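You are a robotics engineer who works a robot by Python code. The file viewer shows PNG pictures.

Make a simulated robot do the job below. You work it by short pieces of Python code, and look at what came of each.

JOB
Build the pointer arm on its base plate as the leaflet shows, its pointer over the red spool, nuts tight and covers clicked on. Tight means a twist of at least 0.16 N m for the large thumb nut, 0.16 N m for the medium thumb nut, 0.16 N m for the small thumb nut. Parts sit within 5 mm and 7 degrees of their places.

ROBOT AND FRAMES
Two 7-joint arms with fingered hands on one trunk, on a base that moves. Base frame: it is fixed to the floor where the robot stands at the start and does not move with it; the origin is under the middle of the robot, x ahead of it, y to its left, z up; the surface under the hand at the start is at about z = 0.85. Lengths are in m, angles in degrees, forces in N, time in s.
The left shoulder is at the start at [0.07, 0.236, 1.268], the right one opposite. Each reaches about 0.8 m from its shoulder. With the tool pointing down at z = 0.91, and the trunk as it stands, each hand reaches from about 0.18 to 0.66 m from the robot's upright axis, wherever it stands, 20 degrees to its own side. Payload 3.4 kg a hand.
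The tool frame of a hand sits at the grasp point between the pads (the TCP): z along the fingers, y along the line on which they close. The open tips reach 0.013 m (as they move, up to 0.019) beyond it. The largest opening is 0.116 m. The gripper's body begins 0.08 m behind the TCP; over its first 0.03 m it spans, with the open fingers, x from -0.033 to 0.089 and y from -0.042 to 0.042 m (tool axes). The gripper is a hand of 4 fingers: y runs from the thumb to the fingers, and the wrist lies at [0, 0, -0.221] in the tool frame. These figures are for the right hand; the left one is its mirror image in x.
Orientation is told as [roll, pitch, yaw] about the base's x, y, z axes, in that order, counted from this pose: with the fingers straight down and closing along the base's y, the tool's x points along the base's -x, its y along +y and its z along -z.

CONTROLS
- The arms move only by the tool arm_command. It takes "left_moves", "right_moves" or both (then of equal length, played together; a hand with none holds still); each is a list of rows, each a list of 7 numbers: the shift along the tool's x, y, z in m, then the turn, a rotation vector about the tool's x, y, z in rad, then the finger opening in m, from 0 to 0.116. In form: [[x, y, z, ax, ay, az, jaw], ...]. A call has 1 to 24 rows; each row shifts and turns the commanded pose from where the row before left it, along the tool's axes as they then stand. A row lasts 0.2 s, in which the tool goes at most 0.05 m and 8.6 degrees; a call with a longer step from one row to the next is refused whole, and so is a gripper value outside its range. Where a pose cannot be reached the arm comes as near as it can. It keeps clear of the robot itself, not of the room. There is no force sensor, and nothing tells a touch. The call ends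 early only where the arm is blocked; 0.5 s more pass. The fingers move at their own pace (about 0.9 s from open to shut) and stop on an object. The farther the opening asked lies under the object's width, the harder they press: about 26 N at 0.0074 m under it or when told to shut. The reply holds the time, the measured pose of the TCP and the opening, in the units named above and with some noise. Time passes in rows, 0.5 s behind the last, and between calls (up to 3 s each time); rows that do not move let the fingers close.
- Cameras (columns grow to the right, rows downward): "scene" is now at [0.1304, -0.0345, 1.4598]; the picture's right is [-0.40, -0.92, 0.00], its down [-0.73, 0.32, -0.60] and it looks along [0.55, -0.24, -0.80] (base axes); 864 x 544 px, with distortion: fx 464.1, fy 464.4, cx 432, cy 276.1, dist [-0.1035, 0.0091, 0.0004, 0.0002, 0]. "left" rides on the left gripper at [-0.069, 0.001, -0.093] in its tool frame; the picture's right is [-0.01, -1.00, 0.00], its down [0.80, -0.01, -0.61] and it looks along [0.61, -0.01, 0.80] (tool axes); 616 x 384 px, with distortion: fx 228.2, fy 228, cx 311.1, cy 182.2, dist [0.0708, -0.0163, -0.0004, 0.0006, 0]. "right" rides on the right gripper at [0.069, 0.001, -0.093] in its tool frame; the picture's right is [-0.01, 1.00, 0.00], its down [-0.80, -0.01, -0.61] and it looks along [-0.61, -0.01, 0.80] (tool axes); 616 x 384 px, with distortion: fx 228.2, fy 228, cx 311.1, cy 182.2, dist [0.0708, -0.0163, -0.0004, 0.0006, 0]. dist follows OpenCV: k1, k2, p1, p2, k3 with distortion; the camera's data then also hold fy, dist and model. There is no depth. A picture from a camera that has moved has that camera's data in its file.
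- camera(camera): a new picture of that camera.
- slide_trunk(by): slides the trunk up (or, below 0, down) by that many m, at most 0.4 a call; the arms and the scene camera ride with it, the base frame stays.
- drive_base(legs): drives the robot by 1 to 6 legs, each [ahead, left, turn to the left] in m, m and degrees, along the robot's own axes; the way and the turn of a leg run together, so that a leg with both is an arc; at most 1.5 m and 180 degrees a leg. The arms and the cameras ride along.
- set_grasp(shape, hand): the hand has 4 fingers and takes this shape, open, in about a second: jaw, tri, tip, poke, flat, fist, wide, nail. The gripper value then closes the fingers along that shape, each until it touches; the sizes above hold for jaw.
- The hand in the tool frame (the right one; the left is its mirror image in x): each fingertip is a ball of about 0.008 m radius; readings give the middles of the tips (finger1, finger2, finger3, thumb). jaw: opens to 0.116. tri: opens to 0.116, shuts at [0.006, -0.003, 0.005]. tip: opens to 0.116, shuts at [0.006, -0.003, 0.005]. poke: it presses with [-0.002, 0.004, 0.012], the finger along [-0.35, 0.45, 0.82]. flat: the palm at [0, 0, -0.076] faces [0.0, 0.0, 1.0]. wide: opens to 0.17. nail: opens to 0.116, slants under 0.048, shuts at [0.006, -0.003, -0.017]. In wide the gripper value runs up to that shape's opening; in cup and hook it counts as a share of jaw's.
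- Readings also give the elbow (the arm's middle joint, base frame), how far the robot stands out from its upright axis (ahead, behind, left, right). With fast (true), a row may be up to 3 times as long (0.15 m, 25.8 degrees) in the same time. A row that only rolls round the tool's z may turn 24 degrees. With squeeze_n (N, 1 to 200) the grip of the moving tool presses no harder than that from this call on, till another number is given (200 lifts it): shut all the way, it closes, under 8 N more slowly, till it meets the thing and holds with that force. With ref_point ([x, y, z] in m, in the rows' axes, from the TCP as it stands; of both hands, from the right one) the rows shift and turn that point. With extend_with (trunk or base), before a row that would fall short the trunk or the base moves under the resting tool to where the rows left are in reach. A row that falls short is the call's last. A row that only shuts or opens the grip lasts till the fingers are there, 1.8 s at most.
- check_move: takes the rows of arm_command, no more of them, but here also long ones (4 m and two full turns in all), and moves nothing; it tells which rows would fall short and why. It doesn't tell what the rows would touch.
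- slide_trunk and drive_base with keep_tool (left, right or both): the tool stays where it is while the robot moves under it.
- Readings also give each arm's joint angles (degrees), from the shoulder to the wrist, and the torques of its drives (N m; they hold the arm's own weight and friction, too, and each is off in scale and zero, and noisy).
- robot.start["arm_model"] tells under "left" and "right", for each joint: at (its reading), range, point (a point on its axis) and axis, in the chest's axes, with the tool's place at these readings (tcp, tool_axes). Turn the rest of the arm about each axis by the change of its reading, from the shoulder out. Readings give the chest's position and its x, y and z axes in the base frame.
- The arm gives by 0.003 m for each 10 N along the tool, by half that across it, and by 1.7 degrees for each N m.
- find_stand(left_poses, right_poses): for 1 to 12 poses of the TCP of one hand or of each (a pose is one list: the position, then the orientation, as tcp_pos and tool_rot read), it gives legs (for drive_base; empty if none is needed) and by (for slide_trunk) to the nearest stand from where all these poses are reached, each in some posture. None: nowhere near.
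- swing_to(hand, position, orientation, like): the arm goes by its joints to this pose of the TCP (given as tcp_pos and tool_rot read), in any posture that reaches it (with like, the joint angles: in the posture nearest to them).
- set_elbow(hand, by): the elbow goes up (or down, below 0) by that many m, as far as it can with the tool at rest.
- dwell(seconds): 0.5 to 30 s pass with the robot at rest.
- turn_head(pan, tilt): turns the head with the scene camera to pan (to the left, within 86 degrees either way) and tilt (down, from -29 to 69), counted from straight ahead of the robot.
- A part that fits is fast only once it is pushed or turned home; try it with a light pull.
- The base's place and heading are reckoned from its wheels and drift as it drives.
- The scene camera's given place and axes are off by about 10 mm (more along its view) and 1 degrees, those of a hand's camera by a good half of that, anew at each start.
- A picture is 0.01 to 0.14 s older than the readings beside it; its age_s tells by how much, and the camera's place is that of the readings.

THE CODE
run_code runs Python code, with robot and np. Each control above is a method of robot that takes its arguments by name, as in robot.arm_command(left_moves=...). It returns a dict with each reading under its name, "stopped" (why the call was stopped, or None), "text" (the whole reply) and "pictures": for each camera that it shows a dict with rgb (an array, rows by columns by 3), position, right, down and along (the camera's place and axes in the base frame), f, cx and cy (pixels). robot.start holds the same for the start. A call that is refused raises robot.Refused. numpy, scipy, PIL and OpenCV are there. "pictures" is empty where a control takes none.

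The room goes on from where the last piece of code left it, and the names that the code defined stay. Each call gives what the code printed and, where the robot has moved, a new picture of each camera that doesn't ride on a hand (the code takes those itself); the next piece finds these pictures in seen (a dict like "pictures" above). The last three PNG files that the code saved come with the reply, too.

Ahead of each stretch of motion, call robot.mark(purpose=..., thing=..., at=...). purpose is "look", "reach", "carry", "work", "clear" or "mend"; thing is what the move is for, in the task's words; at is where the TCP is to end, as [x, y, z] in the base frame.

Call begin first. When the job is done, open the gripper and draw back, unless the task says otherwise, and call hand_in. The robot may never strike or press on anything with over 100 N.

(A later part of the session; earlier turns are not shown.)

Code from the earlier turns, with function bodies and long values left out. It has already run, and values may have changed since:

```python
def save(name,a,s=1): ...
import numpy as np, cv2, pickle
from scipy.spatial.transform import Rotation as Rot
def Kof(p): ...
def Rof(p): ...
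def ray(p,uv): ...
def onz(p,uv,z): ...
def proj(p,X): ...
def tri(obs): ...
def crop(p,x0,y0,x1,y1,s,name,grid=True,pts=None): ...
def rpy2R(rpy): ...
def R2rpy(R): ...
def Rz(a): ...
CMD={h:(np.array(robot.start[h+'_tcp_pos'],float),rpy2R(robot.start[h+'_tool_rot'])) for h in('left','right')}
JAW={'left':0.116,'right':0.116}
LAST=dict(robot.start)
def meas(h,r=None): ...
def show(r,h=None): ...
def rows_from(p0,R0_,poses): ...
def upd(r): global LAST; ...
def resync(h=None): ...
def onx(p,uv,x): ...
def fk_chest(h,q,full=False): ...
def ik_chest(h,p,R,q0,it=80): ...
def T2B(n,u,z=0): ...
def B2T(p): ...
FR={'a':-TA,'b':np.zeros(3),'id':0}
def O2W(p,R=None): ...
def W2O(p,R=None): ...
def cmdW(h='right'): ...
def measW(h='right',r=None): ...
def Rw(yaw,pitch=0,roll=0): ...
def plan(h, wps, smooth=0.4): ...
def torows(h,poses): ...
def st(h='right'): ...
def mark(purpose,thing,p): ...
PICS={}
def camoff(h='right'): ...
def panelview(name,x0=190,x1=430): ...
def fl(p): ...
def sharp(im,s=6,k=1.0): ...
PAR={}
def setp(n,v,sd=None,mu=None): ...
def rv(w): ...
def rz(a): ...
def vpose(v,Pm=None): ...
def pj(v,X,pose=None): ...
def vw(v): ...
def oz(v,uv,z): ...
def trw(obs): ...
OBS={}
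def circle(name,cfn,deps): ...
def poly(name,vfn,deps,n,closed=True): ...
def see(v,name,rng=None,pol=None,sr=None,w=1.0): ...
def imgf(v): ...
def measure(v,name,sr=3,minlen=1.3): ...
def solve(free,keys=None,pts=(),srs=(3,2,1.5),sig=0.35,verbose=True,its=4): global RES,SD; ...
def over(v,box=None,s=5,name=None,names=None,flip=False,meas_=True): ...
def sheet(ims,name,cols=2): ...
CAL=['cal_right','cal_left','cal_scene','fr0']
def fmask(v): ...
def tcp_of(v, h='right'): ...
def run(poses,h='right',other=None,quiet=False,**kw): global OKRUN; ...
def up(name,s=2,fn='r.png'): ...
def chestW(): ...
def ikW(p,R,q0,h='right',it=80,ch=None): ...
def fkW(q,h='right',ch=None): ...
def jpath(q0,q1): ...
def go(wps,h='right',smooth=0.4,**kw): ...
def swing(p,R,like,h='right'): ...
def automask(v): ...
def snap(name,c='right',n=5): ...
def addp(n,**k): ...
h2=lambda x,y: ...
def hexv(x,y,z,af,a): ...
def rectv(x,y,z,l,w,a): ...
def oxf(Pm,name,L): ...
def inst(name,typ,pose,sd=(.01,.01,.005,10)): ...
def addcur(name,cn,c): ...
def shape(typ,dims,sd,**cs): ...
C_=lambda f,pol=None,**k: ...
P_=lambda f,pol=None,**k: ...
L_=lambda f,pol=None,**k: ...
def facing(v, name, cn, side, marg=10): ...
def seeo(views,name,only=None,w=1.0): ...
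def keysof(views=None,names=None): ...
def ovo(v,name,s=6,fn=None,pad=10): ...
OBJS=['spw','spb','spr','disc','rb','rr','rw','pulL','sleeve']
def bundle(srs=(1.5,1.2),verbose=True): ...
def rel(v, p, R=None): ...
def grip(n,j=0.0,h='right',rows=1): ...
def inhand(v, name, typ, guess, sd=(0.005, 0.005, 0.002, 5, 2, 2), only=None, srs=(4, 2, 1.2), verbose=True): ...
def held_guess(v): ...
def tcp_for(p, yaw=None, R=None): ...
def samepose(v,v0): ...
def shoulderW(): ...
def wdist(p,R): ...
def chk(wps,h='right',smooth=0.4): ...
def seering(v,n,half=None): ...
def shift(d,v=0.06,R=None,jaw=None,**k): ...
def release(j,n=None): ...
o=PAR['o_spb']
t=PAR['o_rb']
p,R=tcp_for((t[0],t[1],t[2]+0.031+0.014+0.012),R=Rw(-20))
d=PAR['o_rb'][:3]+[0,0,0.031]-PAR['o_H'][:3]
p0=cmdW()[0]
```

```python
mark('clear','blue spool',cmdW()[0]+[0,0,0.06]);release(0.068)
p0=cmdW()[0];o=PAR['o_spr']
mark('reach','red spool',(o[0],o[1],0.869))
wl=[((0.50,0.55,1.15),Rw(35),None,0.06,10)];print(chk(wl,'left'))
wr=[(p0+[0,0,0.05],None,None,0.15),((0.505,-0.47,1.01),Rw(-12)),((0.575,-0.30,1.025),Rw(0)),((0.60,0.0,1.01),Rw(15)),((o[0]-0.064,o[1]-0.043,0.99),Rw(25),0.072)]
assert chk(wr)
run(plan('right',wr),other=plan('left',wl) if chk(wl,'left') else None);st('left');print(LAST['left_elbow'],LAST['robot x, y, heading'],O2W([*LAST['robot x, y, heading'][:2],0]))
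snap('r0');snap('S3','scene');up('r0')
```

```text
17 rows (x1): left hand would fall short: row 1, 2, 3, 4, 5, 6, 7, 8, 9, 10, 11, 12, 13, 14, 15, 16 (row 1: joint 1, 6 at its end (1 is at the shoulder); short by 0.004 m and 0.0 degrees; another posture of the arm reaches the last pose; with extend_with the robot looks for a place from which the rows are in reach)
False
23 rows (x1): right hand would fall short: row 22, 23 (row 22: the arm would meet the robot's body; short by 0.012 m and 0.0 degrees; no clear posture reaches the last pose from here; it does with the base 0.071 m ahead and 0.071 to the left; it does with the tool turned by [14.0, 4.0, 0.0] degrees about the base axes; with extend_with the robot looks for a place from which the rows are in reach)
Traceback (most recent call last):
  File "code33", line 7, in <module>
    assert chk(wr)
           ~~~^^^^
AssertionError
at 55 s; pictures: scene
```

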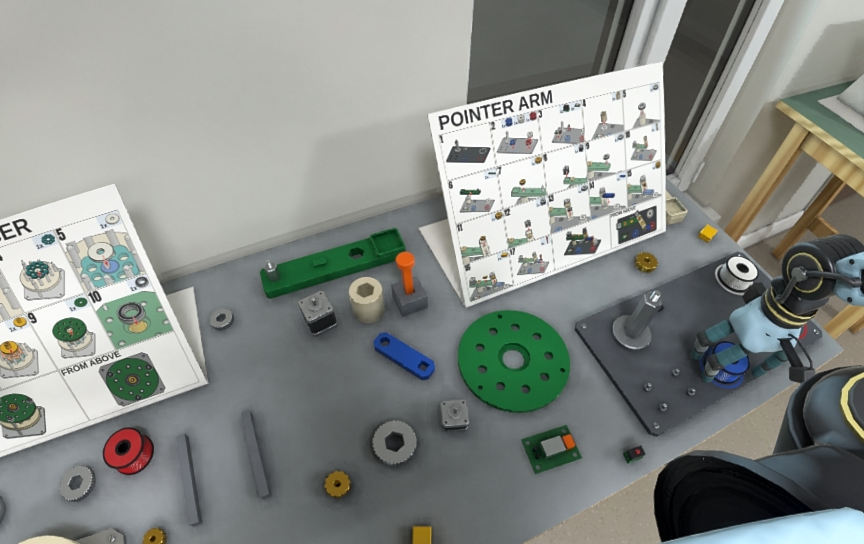

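```python
def robW():
    x,y,h=LAST['robot x, y, heading'];return O2W([x,y,0])[:2],h+FR['a']
print(robW())
wr=[(p0+[0,0,0.05],None,None,0.15),((0.505,-0.47,1.01),Rw(-12)),((0.585,-0.30,1.025),Rw(0)),((0.722,0.135,0.99),Rw(15),0.072)]
go(wr);snap('r0');snap('S3','scene')
def drive(legs,**k):
    b0=LAST['robot x, y, heading'];r=upd(robot.drive_base(legs=legs,**k));b1=r['robot x, y, heading']
    if r['stopped']:print('DRIVE STOPPED',r['text'])
    A=rz(b1[2]-b0[2])
    for h in CMD:
        p,R=CMD[h];CMD[h]=(A@(p-[b0[0],b0[1],0])+[b1[0],b1[1],0],A@R)
    old=PAR['fr%d'%FR['id']].copy();FR['id']+=1;setp('fr%d'%FR['id'],old,[.01,.01,1]);CAL.append('fr%d'%FR['id']);print(robW());st();return r
def syncFR():
    f=PAR['fr%d'%FR['id']];FR['a']=f[2];FR['b']=np.array([f[0],f[1],0])
drive([[0.03,0,20]]);snap('r1');snap('S4','scene');up('r0',2,'a.png');up('r1')
```

```text
(array([0.246, 0.049]), 0.0)
right t=60.8 W [0.7239 0.1356 0.9896] [ 0.  -0.3 14.7] err mm [ 1.9  0.6 -0.4] deg [ 0.08 -0.29 -0.3 ] op 0.0714 q [76.8, -4.5, -82.2, 64.7, -106.1, 91.9, 143.4] tq [12.04, -1.49, 5.11, 0.85, 0.07, 0.02, 0.06] chest z 1.2659
(array([0.277, 0.054]), 19.9)
right t=62.8 W [0.6964 0.2983 0.9878] [-0.1 -0.3 34.6] err mm [ 1.   1.5 -2.2] deg [ 0.09 -0.3  -0.3 ] op 0.0714 q [76.7, -4.6, -82.2, 64.5, -106.1, 91.8, 143.3] tq [12.76, -1.22, 5.52, 1.22, 0.1, 0.11, 0.13] chest z 1.266
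at 63 s; pictures: scene, a.png, r.png
```

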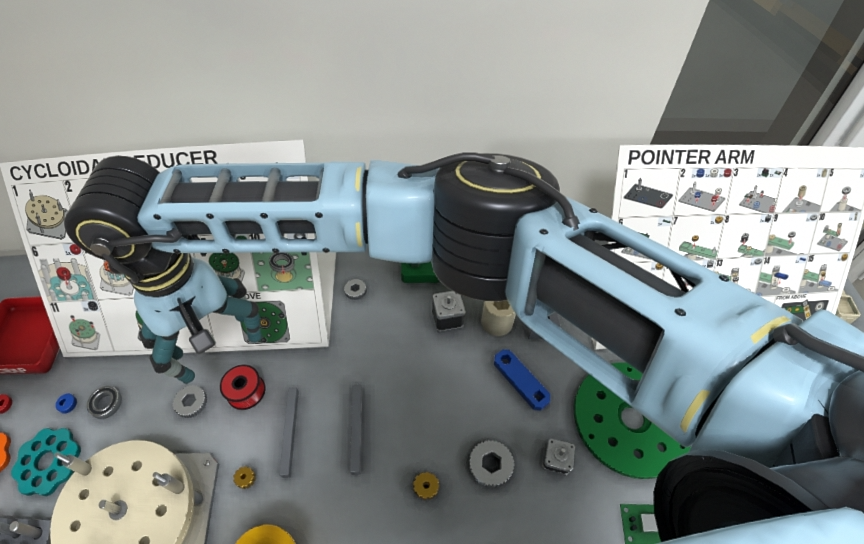

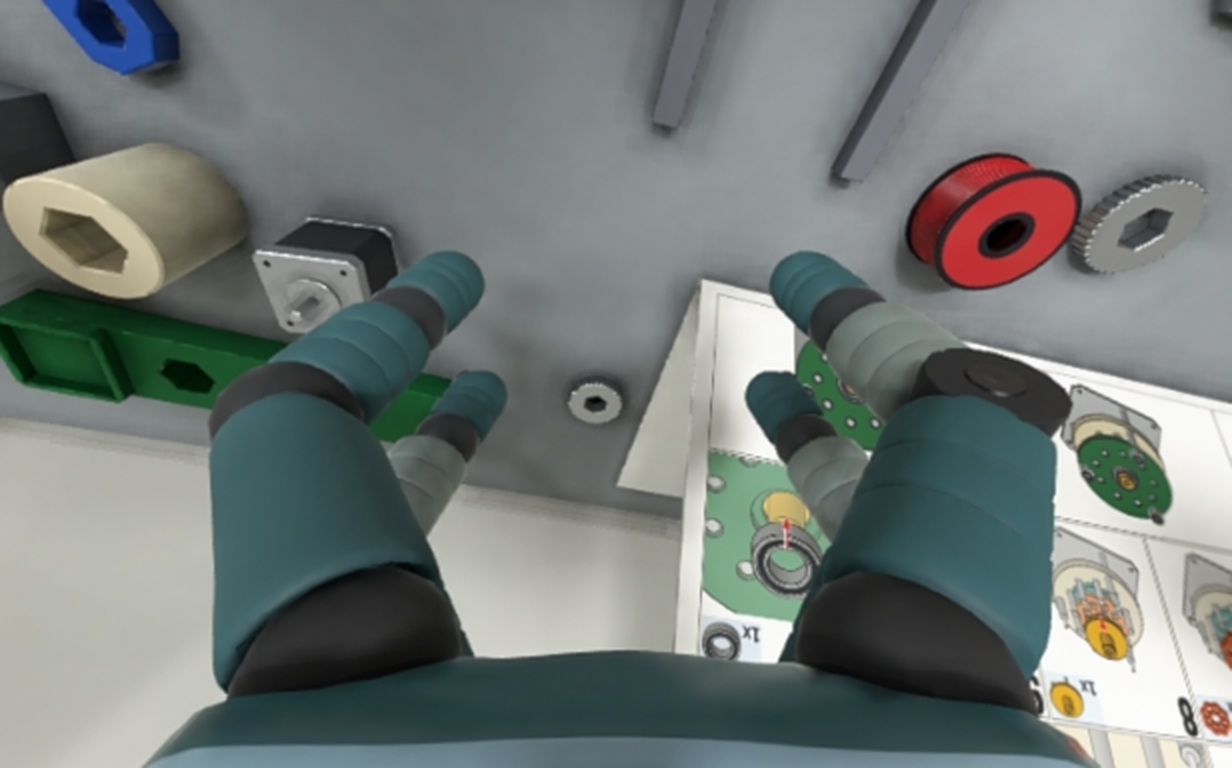

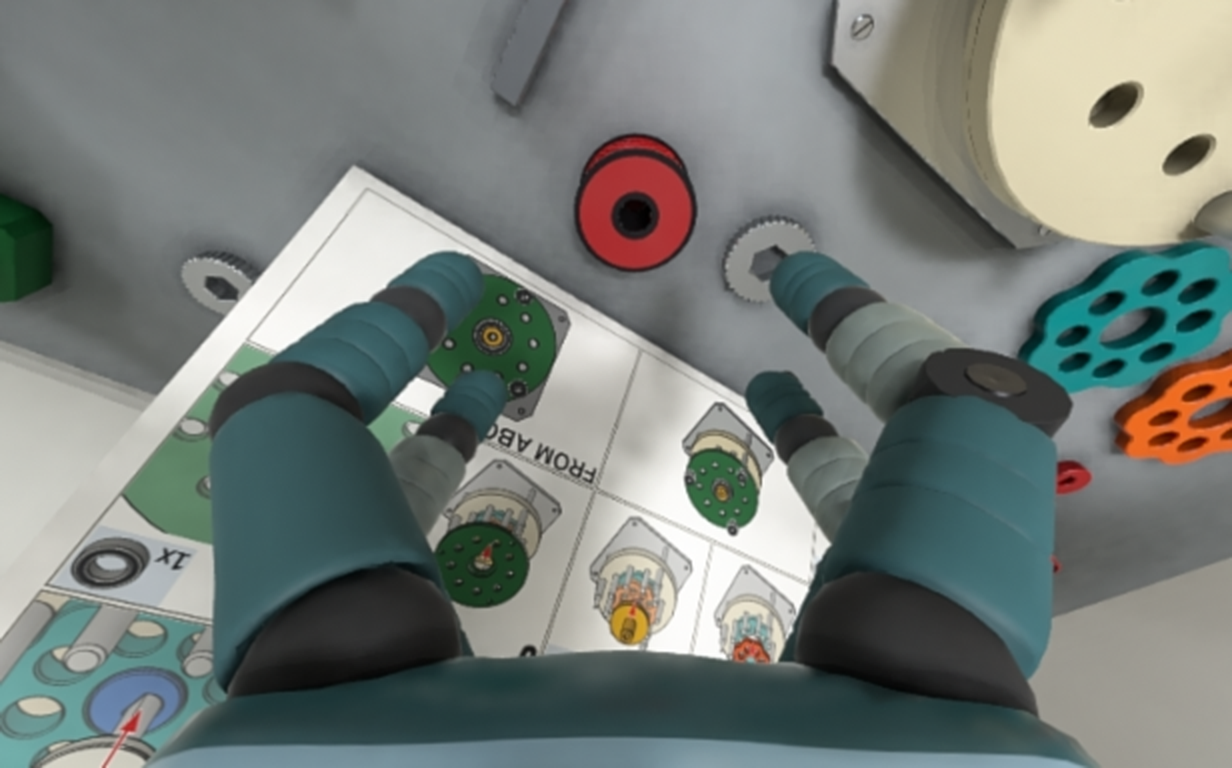

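```python
seeo('r0','spr');seeo('r0','sleeve');seeo('r1','spr');seeo('S4','spr');seeo('S4','pulL')
solve(['v_r0'],keys=keysof(['r0']),srs=(4,2),verbose=False)
solve(['fr2','v_r1','v_S4'],keys=keysof(['r1','S4']),srs=(5,3,1.5));bundle((1.5,),verbose=False);syncFR()
o=PAR['o_spr'];print(PAR['fr2'],o,PAR['v_r1']*1000,tcp_of('r1')[0]-cmdW()[0])
p,R=rel('r1',(o[0],o[1],0.869),Rw(30))
go([(p+[0,0,0.04],R,0.070,0.16),(p,R,None,0.08)]);snap('r2')
t=PAR['o_rr'];mark('carry','red spool',(t[0],t[1],0.879))
grip(12);snap('r3')
inhand('r3','H','spool',PAR['o_spr'],sd=(.005,.005,.003,1e-4,2,2))
up('r3')
```

```text
med|r| {'S4': 0.1, 'r1': 0.11}
fr2 [ 0.001  -0.0018  9.0968] sd [0.0006 0.001  0.0739]
[ 0.0009 -0.0018  9.0952] [0.6956 0.3046 0.8783 0.    ] [ 0.1488  0.0325 -0.4837 -0.0872  0.071  -0.0184] [ 0.0018  0.0025 -0.0026]
right t=64.7 W [0.6958 0.3039 0.8704] [ 0.2  0.  30.1] err mm [ 2.   1.8 -1.2] deg [ 0.28 -0.13 -0.36] op 0.0701 q [66.3, -10.0, -88.9, 50.0, -111.5, 78.8, 141.8] tq [11.79, -2.45, 4.17, 1.63, 0.07, 0.01, 0.12] chest z 1.266
right t=66.6 W [0.696  0.3038 0.8701] [ 0.2 -0.1 30.1] err mm [ 2.2  1.7 -1.5] deg [ 0.33 -0.22 -0.36] op 0.0344 q [66.3, -10.0, -88.9, 50.0, -111.5, 78.8, 141.9] tq [12.22, -3.06, 4.44, 1.73, 0.1, 0.11, 0.1] chest z 1.266
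 tips [[0.0188, 0.0267, 0.0051], [-0.0189, 0.0259, 0.0051], [-0.0183, -0.0243, 0.0046], [0.0197, -0.0229, 0.0042]]
in hand H tool xyz mm [ 0.5   1.25 -9.46] world [ 0.6949  0.3048  0.879   0.     -0.9721 -0.0133] sd [0.0002 0.0001 0.0003 0.0001 0.3779 0.319 ] res 0.14
at 67 s; pictures: scene, r.png
```

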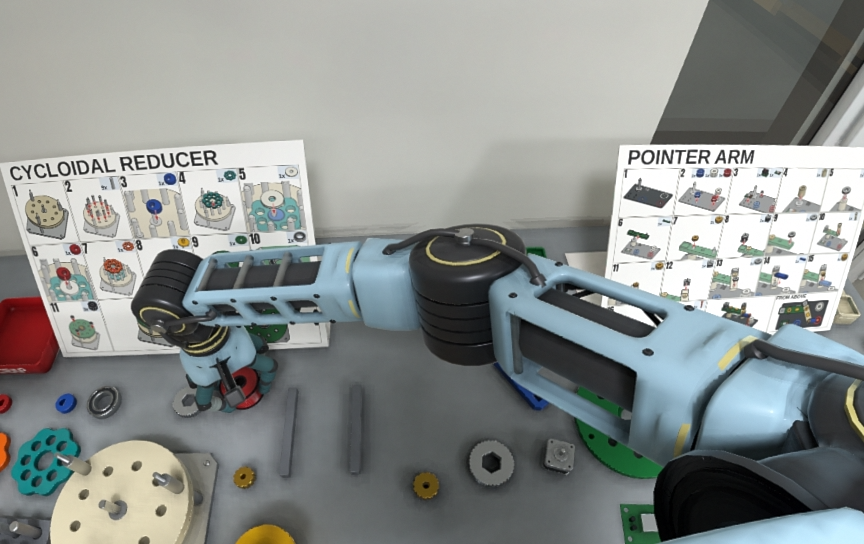

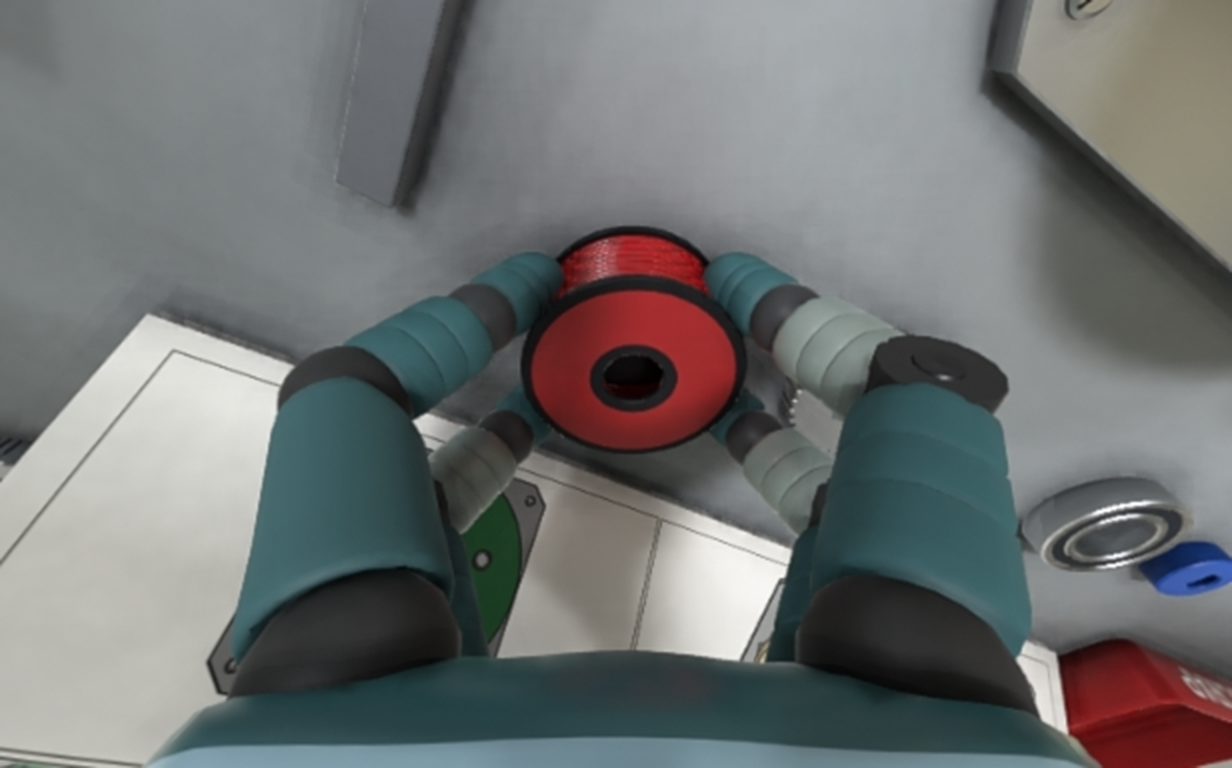

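```python
p0=cmdW()[0]
go([(p0+[0,0,0.04],None,None,0.12),((0.655,0.19,0.99),Rw(28))])
(x,y),h=robW();d=rz(-h/2)@np.array([0.305-x,0.045-y,0])
drive([[float(d[0]),float(d[1]),float(-h)]]);snap('S5','scene')
seeo('S5','disc');seeo('S5','pulL');seering('S5','rr');
for k in keysof(['S5'],['rr']):del OBS[k]
inst('spwP','spool',[*PAR['o_rw'][:2],0.889,0],(.002,.002,.003,1e-4));seeo('S5','spwP');seeo('S3','spwP')
solve(['fr3'],keys=keysof(['S5'],['disc','pulL']),srs=(6,3,1.5));syncFR()
over('S5',(380,280,864,544),2.5,'a.png')
```

```text
right t=68.6 W [0.6535 0.1911 0.9875] [ 0.1 -0.4 27.6] err mm [-1.5  1.1 -2.5] deg [ 0.28 -0.31 -0.4 ] op 0.0338 q [72.8, 19.1, -82.5, 102.7, -106.0, 94.9, 164.3] tq [11.74, -0.65, 6.53, 0.93, 0.17, 0.16, 0.05] chest z 1.2658
(array([0.3043, 0.0429]), np.float64(0.29522149560839495))
right t=70.5 W [0.706  0.0453 0.988 ] [-0.1 -0.2  7.8] err mm [ 0.5  2.6 -2. ] deg [-0.07 -0.21 -0.3 ] op 0.0338 q [72.8, 19.2, -82.4, 102.6, -105.8, 95.0, 164.2] tq [11.17, -1.68, 6.4, 1.36, 0.12, 0.14, 0.13] chest z 1.2656
med|r| {'S5': 0.1}
fr3 [ 0.     -0.0002  8.8466] sd [0.0002 0.0005 0.0431]
at 70 s; pictures: scene, a.png
```

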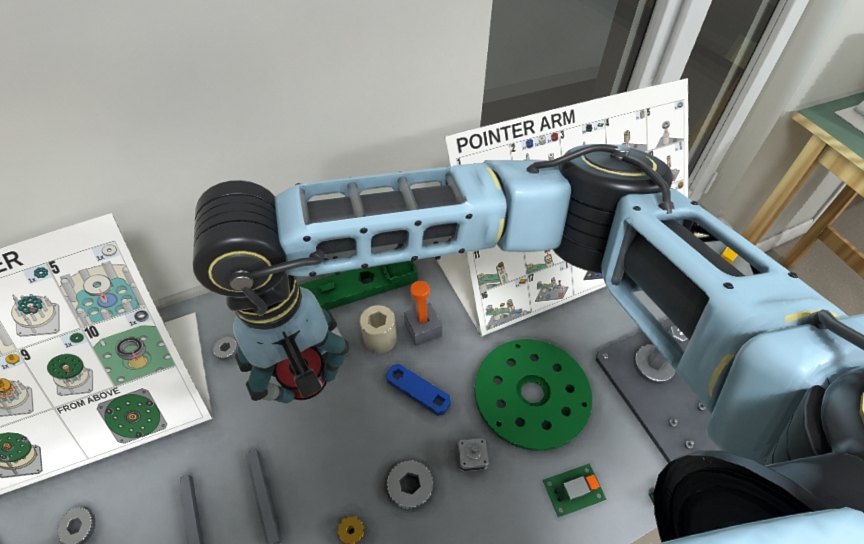

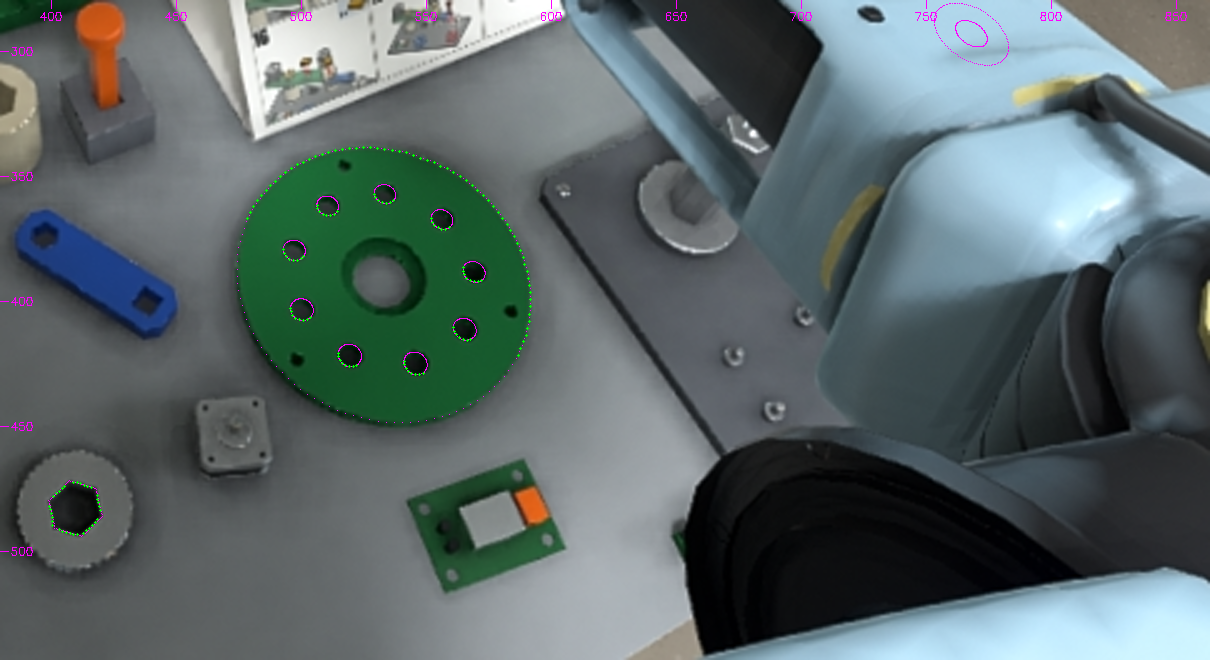

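```python
for k in keysof(['S5'],['spwP']):del OBS[k]
t=PAR['o_rr'];p,R=tcp_for((t[0],t[1],t[2]+0.031+0.014+0.012),R=Rw(-30))
go([((0.655,-0.16,1.015),Rw(2)),((0.61,-0.38,1.025),Rw(-10)),((0.52,-0.60,0.995),Rw(-25)),(p+[0,0,0.035],R),(p,R,None,0.1)]);snap('r4')
seering('r4','rr',75);solve(['v_r4'],keys=keysof(['r4']),srs=(5,3,1.5))
print(PAR['v_r4']*1000,tcp_of('r4')[0]-cmdW()[0],[np.abs(x).mean().round(2) for k,x in RES.items() if k[0]=='r4'])
inhand('r4','H','spool',held_guess('r4'),sd=(.005,.005,.001,1e-4,2,2));d=PAR['o_rr'][:3]+[0,0,0.031]-PAR['o_H'][:3];print('d',d*1000)
over('r4',(0,0,616,384),2,'a.png')
```

```text
right t=76.5 W [ 0.4712 -0.6838  0.9007] [  0.1   0.  -30.2] err mm [-3.6  3.5 -4.9] deg [ 0.09 -0.05 -0.15] op 0.033 q [72.6, 105.7, -112.5, 62.8, -64.8, 58.3, 69.0] tq [0.65, 4.27, 4.49, -2.63, 0.08, 0.13, 0.09] chest z 1.269
med|r| {'r4': 0.06}
[-0.0698 -0.6656  0.1913 -0.5614 -0.0033 -0.2453] [-0.003   0.0029 -0.005 ] [np.float64(0.06), np.float64(0.07)]
in hand H tool xyz mm [ 0.33  0.41 -9.18] world [  0.4719  -0.6839   0.9098 -60.2151  -0.1362   0.0775] sd [0.0002 0.0001 0.0003 0.0001 0.3785 0.3341] res 0.17
d [  3.226   -2.0906 -20.7461]
at 77 s; pictures: scene, a.png
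```

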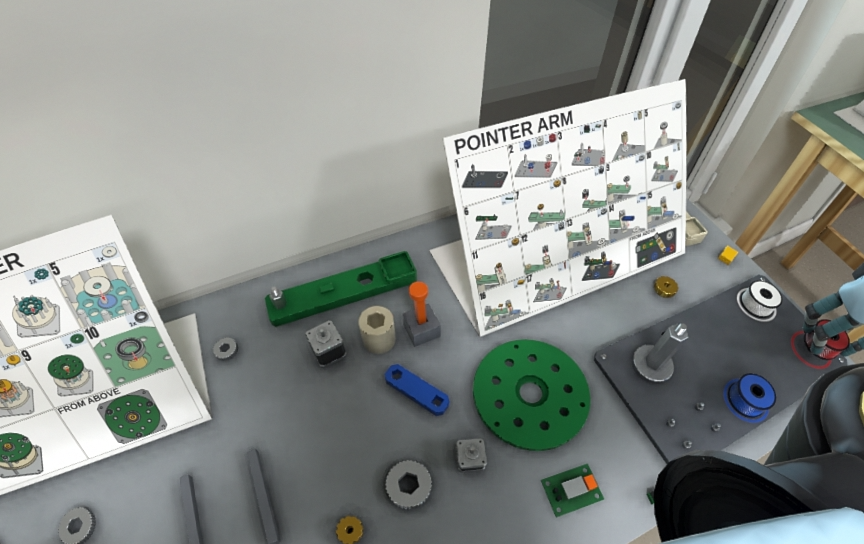

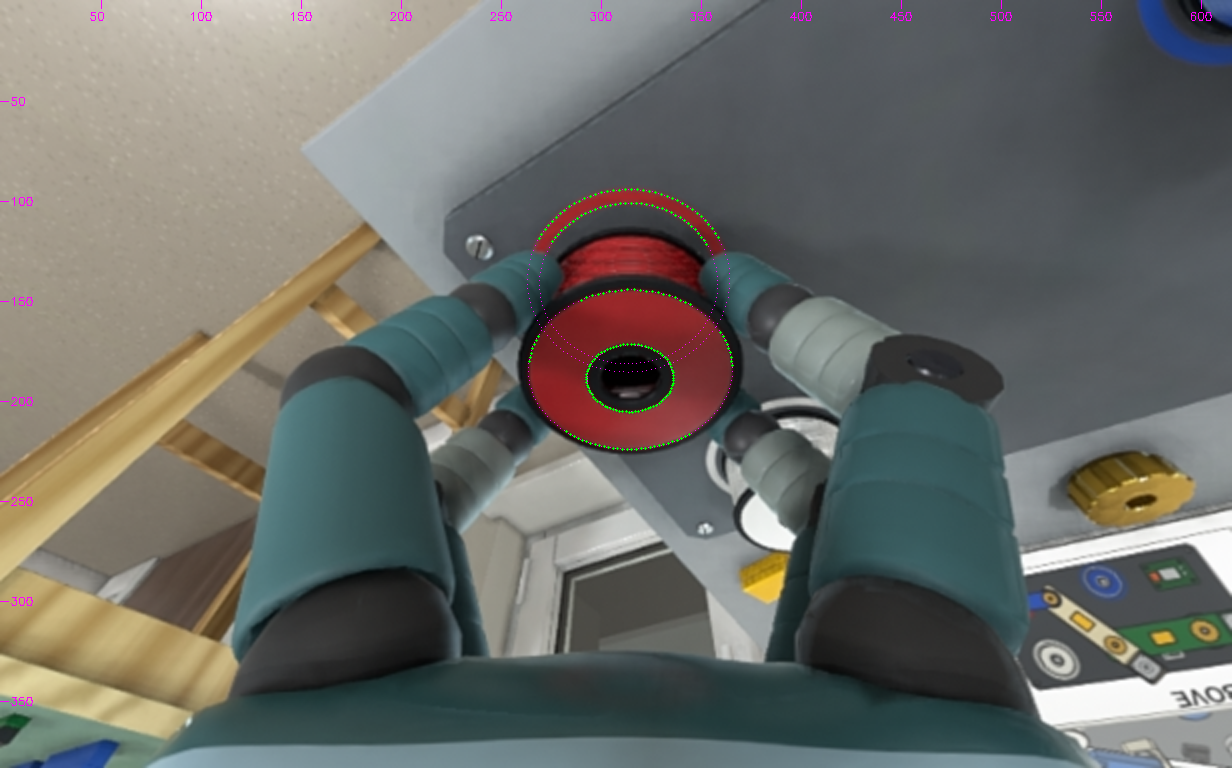

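```python
def rebase(v,k=0.6):
    t,R=W2O(*tcp_of(v));p,Rc=CMD['right']
    CMD['right']=(t,rv(k*Rot.from_matrix(R@Rc.T).as_rotvec())@Rc)
rebase('r4');p0=cmdW()[0]
go([(p0+[d[0],d[1],-0.002],None,None,0.015),(p0+d-[0,0,0.0003],None,None,0.03)],smooth=0.2)
snap('r5');seering('r5','rr',40);solve(['v_r5'],keys=keysof(['r5']),srs=(4,2,1.5))
inhand('r5','H','spool',held_guess('r5'),sd=(.005,.005,.003,1e-4,2,2));print('off',(PAR['o_H'][:3]-PAR['o_rr'][:3])*1000)
sheet([crop(PICS['w5'],330,10,460,125,6,None),crop(PICS['S1'],510,415,590,485,8,None),crop(PICS['b3'],410,20,590,165,4,None),crop(PICS['S1'],612,435,655,472,12,None)],'a.png')
sheet([crop(PICS['w5'],0,40,200,170,5,None),crop(PICS['R0'],295,28,328,60,14,None),crop(PICS['R1'],190,10,230,50,10,None),crop(PICS['S0'],548,322,578,352,12,None)],'b.png')
```

```text
right t=78.4 W [ 0.4738 -0.6855  0.8818] [  0.1  -0.1 -30.2] err mm [-1.3  1.   2.2] deg [-0.02 -0.15 -0.08] op 0.0328 q [72.7, 102.2, -117.8, 59.4, -59.7, 55.0, 66.6] tq [-0.03, 4.24, 2.97, -2.95, -0.2, 0.49, 0.1] chest z 1.2676
med|r| {'r5': 0.08}
in hand H tool xyz mm [ 0.2   0.38 -9.15] world [  0.4741  -0.6851   0.8898 -60.2284  -0.2681  -0.1843] sd [0.0002 0.0001 0.0003 0.0001 0.3836 0.3389] res 0.17
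off [-1.0223  0.9163 31.6996]
at 78 s; pictures: scene, a.png, b.png
```

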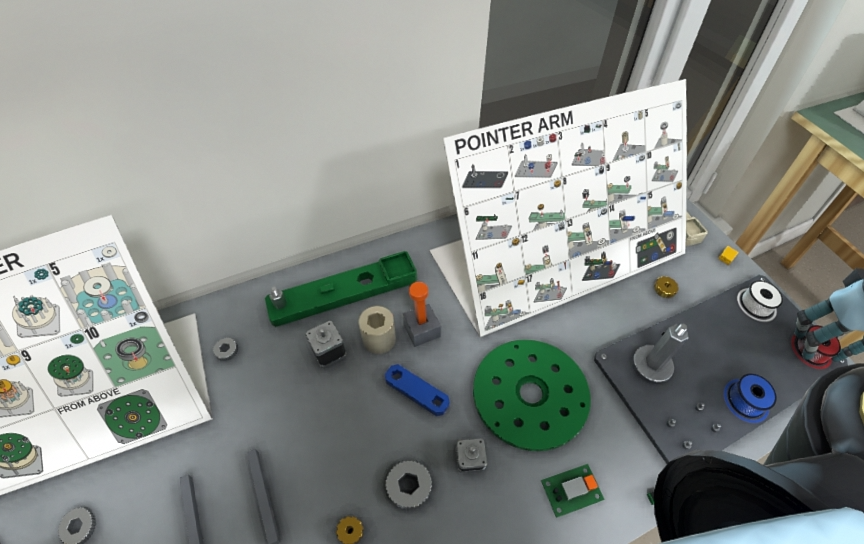

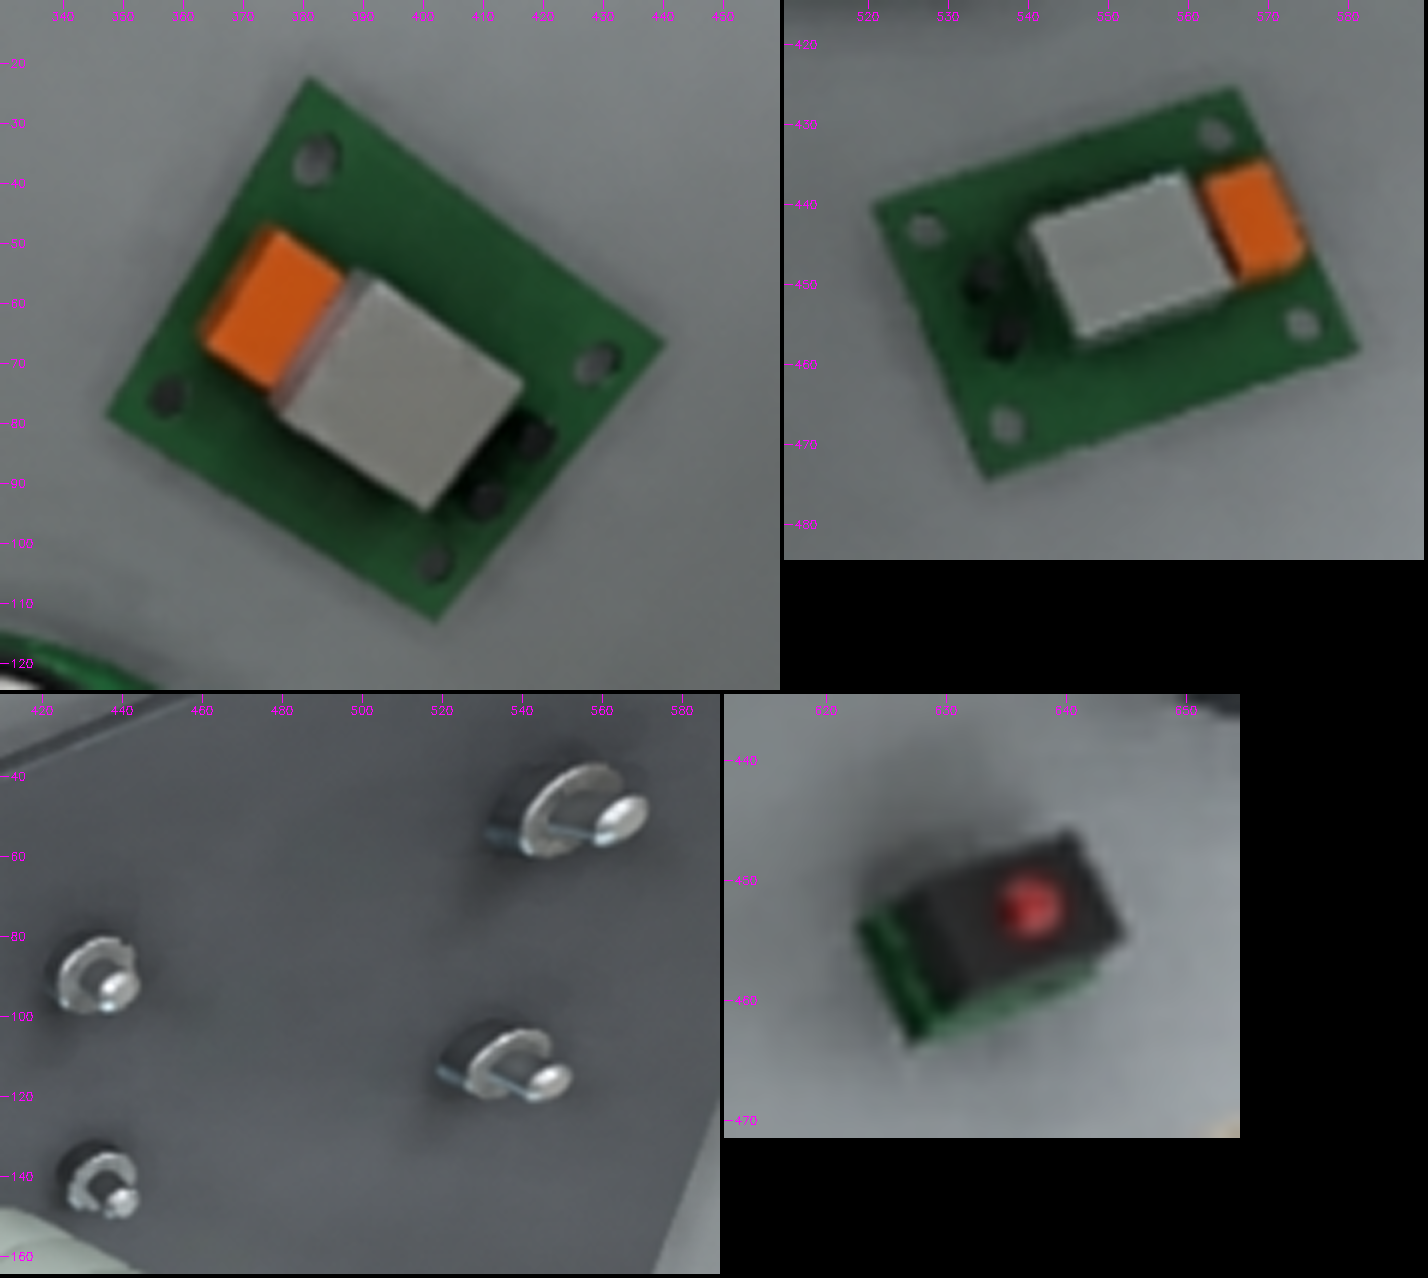

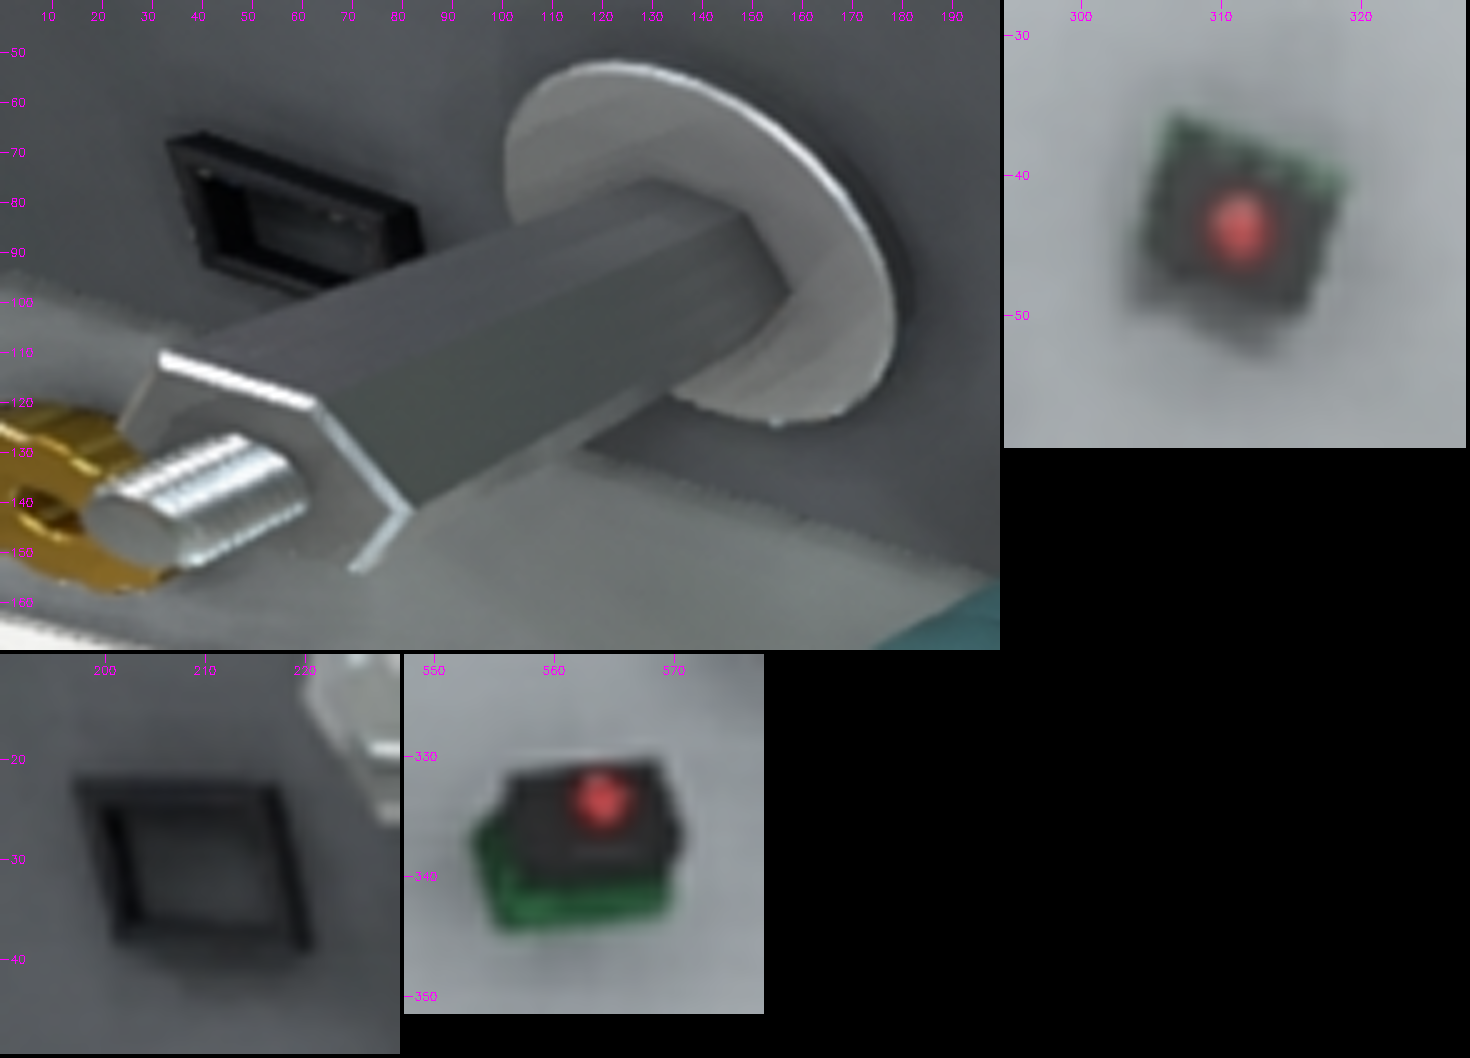

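```python
seeo('S5','disc');
for v in['w5']:
    seeo(v,'sleeve');seeo(v,'spr',['lab'])
solve(['v_w5'],keys=keysof(['w5']),srs=(3,1.5))
pc=[trw([('w5',a),('S1',b)]) for a,b in(((381,22),(581.5,458)),((440,66.5),(535,474.5)),((402,113.5),(520.3,440)),((347,78.5),(566,425.3)))]
hs=[trw([('w5',a),('S1',b)]) for a,b in(((391.5,55.5),(566,450.3)),((416.5,73.5),(546.5,456.7)),((400.5,94.5),(540,441.5)),((376,77.5),(559.5,435.5)))]
ho=[trw([('w5',a),('S1',b)]) for a,b in(((382.3,36),(574.3,455)),((429,69.5),(537.5,467.7)),((401.7,103.3),(527.3,443)),((357.3,75.7),(563.3,431)))]
for x in pc+hs+ho:print(x)
print('orange',trw([('w5',(375.5,47.5)),('S1',(574.5,446))]),trw([('w5',(363.5,66)),('S1',(569.5,434.5))]))
print('pins')
c4=lambda x,y:(410+x/4-.5,20+(y-694)/4-.5)
c25=lambda x,y:(60+x/2.5-.5,40+y/2.5-.5)
for a,b,c in((c4(118,988),c25(1011,168),(691.8,390.3)),(c4(550,1081),c25(1327,233),(649.6,386)),(c4(621,818),None,(664,406.5)),(c4(122,1201),c25(1008,313),(677.5,371))):
    print(trw([('b3',a),('S1',c)]+([('b4',b)] if b else [])))
print('switch',[trw([('S1',a),('S0',b)]) for a,b in(((640.3,445.7),(568.7,330.2)),((645,454.6),(570.8,336.3)))],oz('S1',[(622.5,454),(627,464)],0.852),oz('R0',[(306.3,35.5),(319,40.5),(316,50),(303.5,45.5)],0.86))
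print('pocket',trw([('w5',(33,68)),('R1',(196.8,21.8))]),trw([('w5',(77.5,83)),('R1',(217,22.7))]),trw([('w5',(40.5,92.5)),('R1',(201,38.5))]))
print('post',trw([('w5',(25,144)),('S1',(657,294.5)),('R1',(228,14.7))]),trw([('w5',(32,110.5)),('R1',(223.3,2.3))]))
crop(PICS['R1'],190,0,275,50,14,'a.png');crop(PICS['S5'],590,300,760,470,6,'b.png')
```

```text
med|r| {'w5': 0.16}
(array([ 0.4498, -0.2468,  0.8507]), [array([-0.2,  0.7]), array([0.2, 0.3])])
(array([ 0.4588, -0.1798,  0.8498]), [array([-0.1,  0.2]), array([0.1, 0.1])])
(array([ 0.5063, -0.1856,  0.8496]), [array([-0.1,  0.1]), array([0. , 0.1])])
(array([ 0.4967, -0.2531,  0.8499]), [array([-0.1,  0.3]), array([0.1, 0.2])])
(array([ 0.466 , -0.2292,  0.8619]), [array([-0.1,  0.3]), array([0.1, 0.1])])
(array([ 0.47  , -0.2014,  0.8622]), [array([-0.1,  0.2]), array([0.1, 0.1])])
(array([ 0.49  , -0.204 ,  0.8628]), [array([-0.4,  0.9]), array([0.3, 0.5])])
(array([ 0.4857, -0.2322,  0.8621]), [array([-0.4,  1.1]), array([0.4, 0.6])])
(array([ 0.4574, -0.2405,  0.8501]), [array([-0.2,  0.7]), array([0.2, 0.3])])
(array([ 0.4645, -0.1873,  0.85  ]), [array([-0.3,  0.6]), array([0.2, 0.3])])
(array([ 0.4983, -0.192 ,  0.8498]), [array([-0.3,  0.6]), array([0.2, 0.4])])
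(array([ 0.4914, -0.2453,  0.8499]), [array([-0.2,  0.6]), array([0.2, 0.3])])
orange (array([ 0.4661, -0.2438,  0.859 ]), [array([-0.2,  0.6]), array([0.2, 0.3])]) (array([ 0.4817, -0.2463,  0.8594]), [array([-0.3,  0.9]), array([0.3, 0.5])])
pins
(array([ 0.4558, -0.4386,  0.869 ]), [array([-0. ,  0.5]), array([0. , 0.1]), array([ 0. , -0.4])])
(array([ 0.4889, -0.3854,  0.8709]), [array([-0.4, -0.6]), array([-0.1, -0.4]), array([ 0.9, -0.6])])
(array([ 0.4554, -0.3843,  0.87  ]), [array([ 0.2, -0.8]), array([-0.1, -0.2])])
(array([ 0.4886, -0.4391,  0.8706]), [array([ 0.4, -0.5]), array([-0. , -0.1]), array([-0.4,  0.3])])
switch [(array([ 0.4268, -0.3211,  0.8657]), [array([ 0., -0.]), array([-0.,  0.])]), (array([ 0.4143, -0.3174,  0.8696]), [array([ 0.2, -0.1]), array([-0.1,  0.1])])] [[ 0.4299 -0.2993  0.852 ]
 [ 0.4164 -0.2967  0.852 ]] [[ 0.4125 -0.3198  0.86  ]
 [ 0.416  -0.2979  0.86  ]
 [ 0.4299 -0.3006  0.86  ]
 [ 0.4268 -0.3225  0.86  ]]
pocket (array([ 0.5858, -0.5013,  0.864 ]), [array([-0.3, -0.2]), array([0.1, 0.1])]) (array([ 0.5861, -0.4706,  0.8638]), [array([0.4, 0.3]), array([-0.2, -0.1])]) (array([ 0.6075, -0.5021,  0.8631]), [array([-0.3, -0.2]), array([0.1, 0.1])])
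post (array([ 0.572 , -0.4215,  0.9664]), [array([2.6, 0.7]), array([-0. , -0.3]), array([-0.7, -0.7])]) (array([ 0.5613, -0.4285,  0.951 ]), [array([1. , 0.6]), array([-0.3, -0.3])])
at 78 s; pictures: a.png, b.png
```

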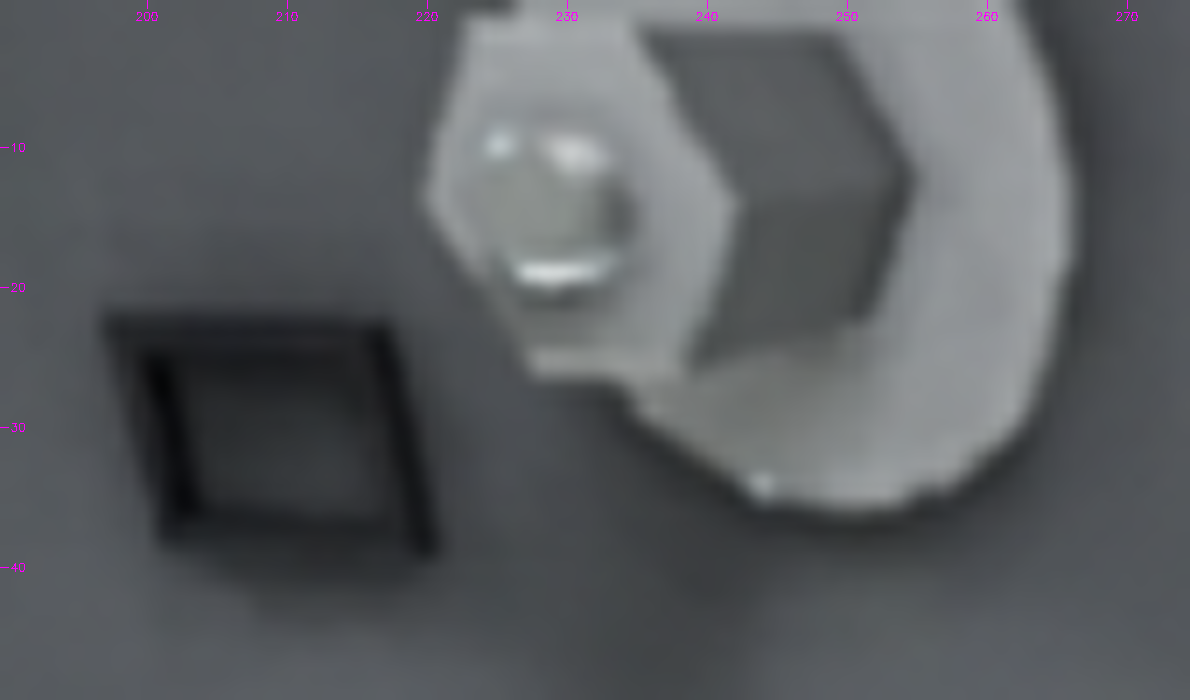

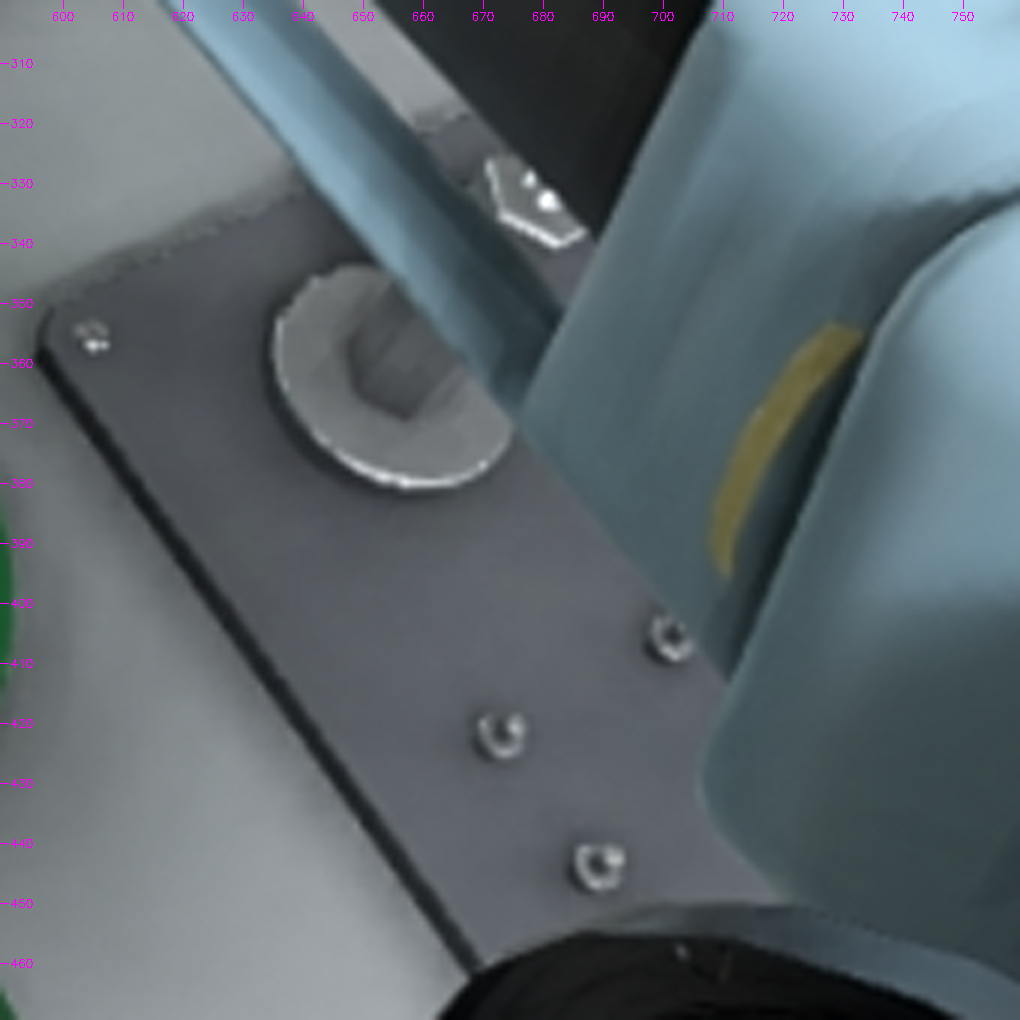

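```python
mark('clear','red spool',cmdW()[0]+[0,0,0.14]);release(0.068)
def slide(by,**k):
    z0=LAST['chest position'][2];r=upd(robot.slide_trunk(by=by,**k))
    if r['stopped']:print('SLIDE STOPPED',r['text'])
    for h in CMD:
        if k.get('keep_tool') not in(h,'both'):CMD[h]=(CMD[h][0]+[0,0,by],CMD[h][1])
    st();return r
def setshape(s):
    r=upd(robot.set_grasp(shape=s,hand='right'));JAW['right']=min(0.116,r['right_opening']);print(r['right_shape'],r['right_opening'],r['right_fingertips']);return r
slide(0.14)
mark('reach','limit switch',(0.4213,-0.3102,0.866))
setshape('tri');snap('S6','scene');snap('t0')
wps=[((0.47,-0.45,0.99),Rw(35),0.07),((0.4213,-0.318,0.935),Rw(81),0.04)]
print(chk(wps+[((0.4213,-0.316,0.866),None)]));up('t0')
```

```text
right t=82.2 W [ 0.4737 -0.6853  1.021 ] [  0.1   0.  -30.2] err mm [-1.4  1.2  1.4] deg [ 0.03 -0.06 -0.08] op 0.0684 q [75.1, 103.0, -118.1, 60.0, -62.0, 56.2, 67.5] tq [1.09, 3.96, 4.24, -2.47, 0.01, 0.14, 0.09] chest z 1.4039
tri 0.1158 [[0.0191, 0.0651, 0.0047], [-0.019, 0.066, 0.0047], [-0.0191, -0.0648, 0.0048], [0.0193, -0.0667, 0.0048]]
18 rows (x1): right hand would fall short: row 17 (row 17: joint 3, 5 at its end (1 is at the shoulder); short by 0.011 m and 0.0 degrees; another posture of the arm reaches the last pose; with extend_with the robot looks for a place from which the rows are in reach)
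False
at 83 s; pictures: scene, r.png
```

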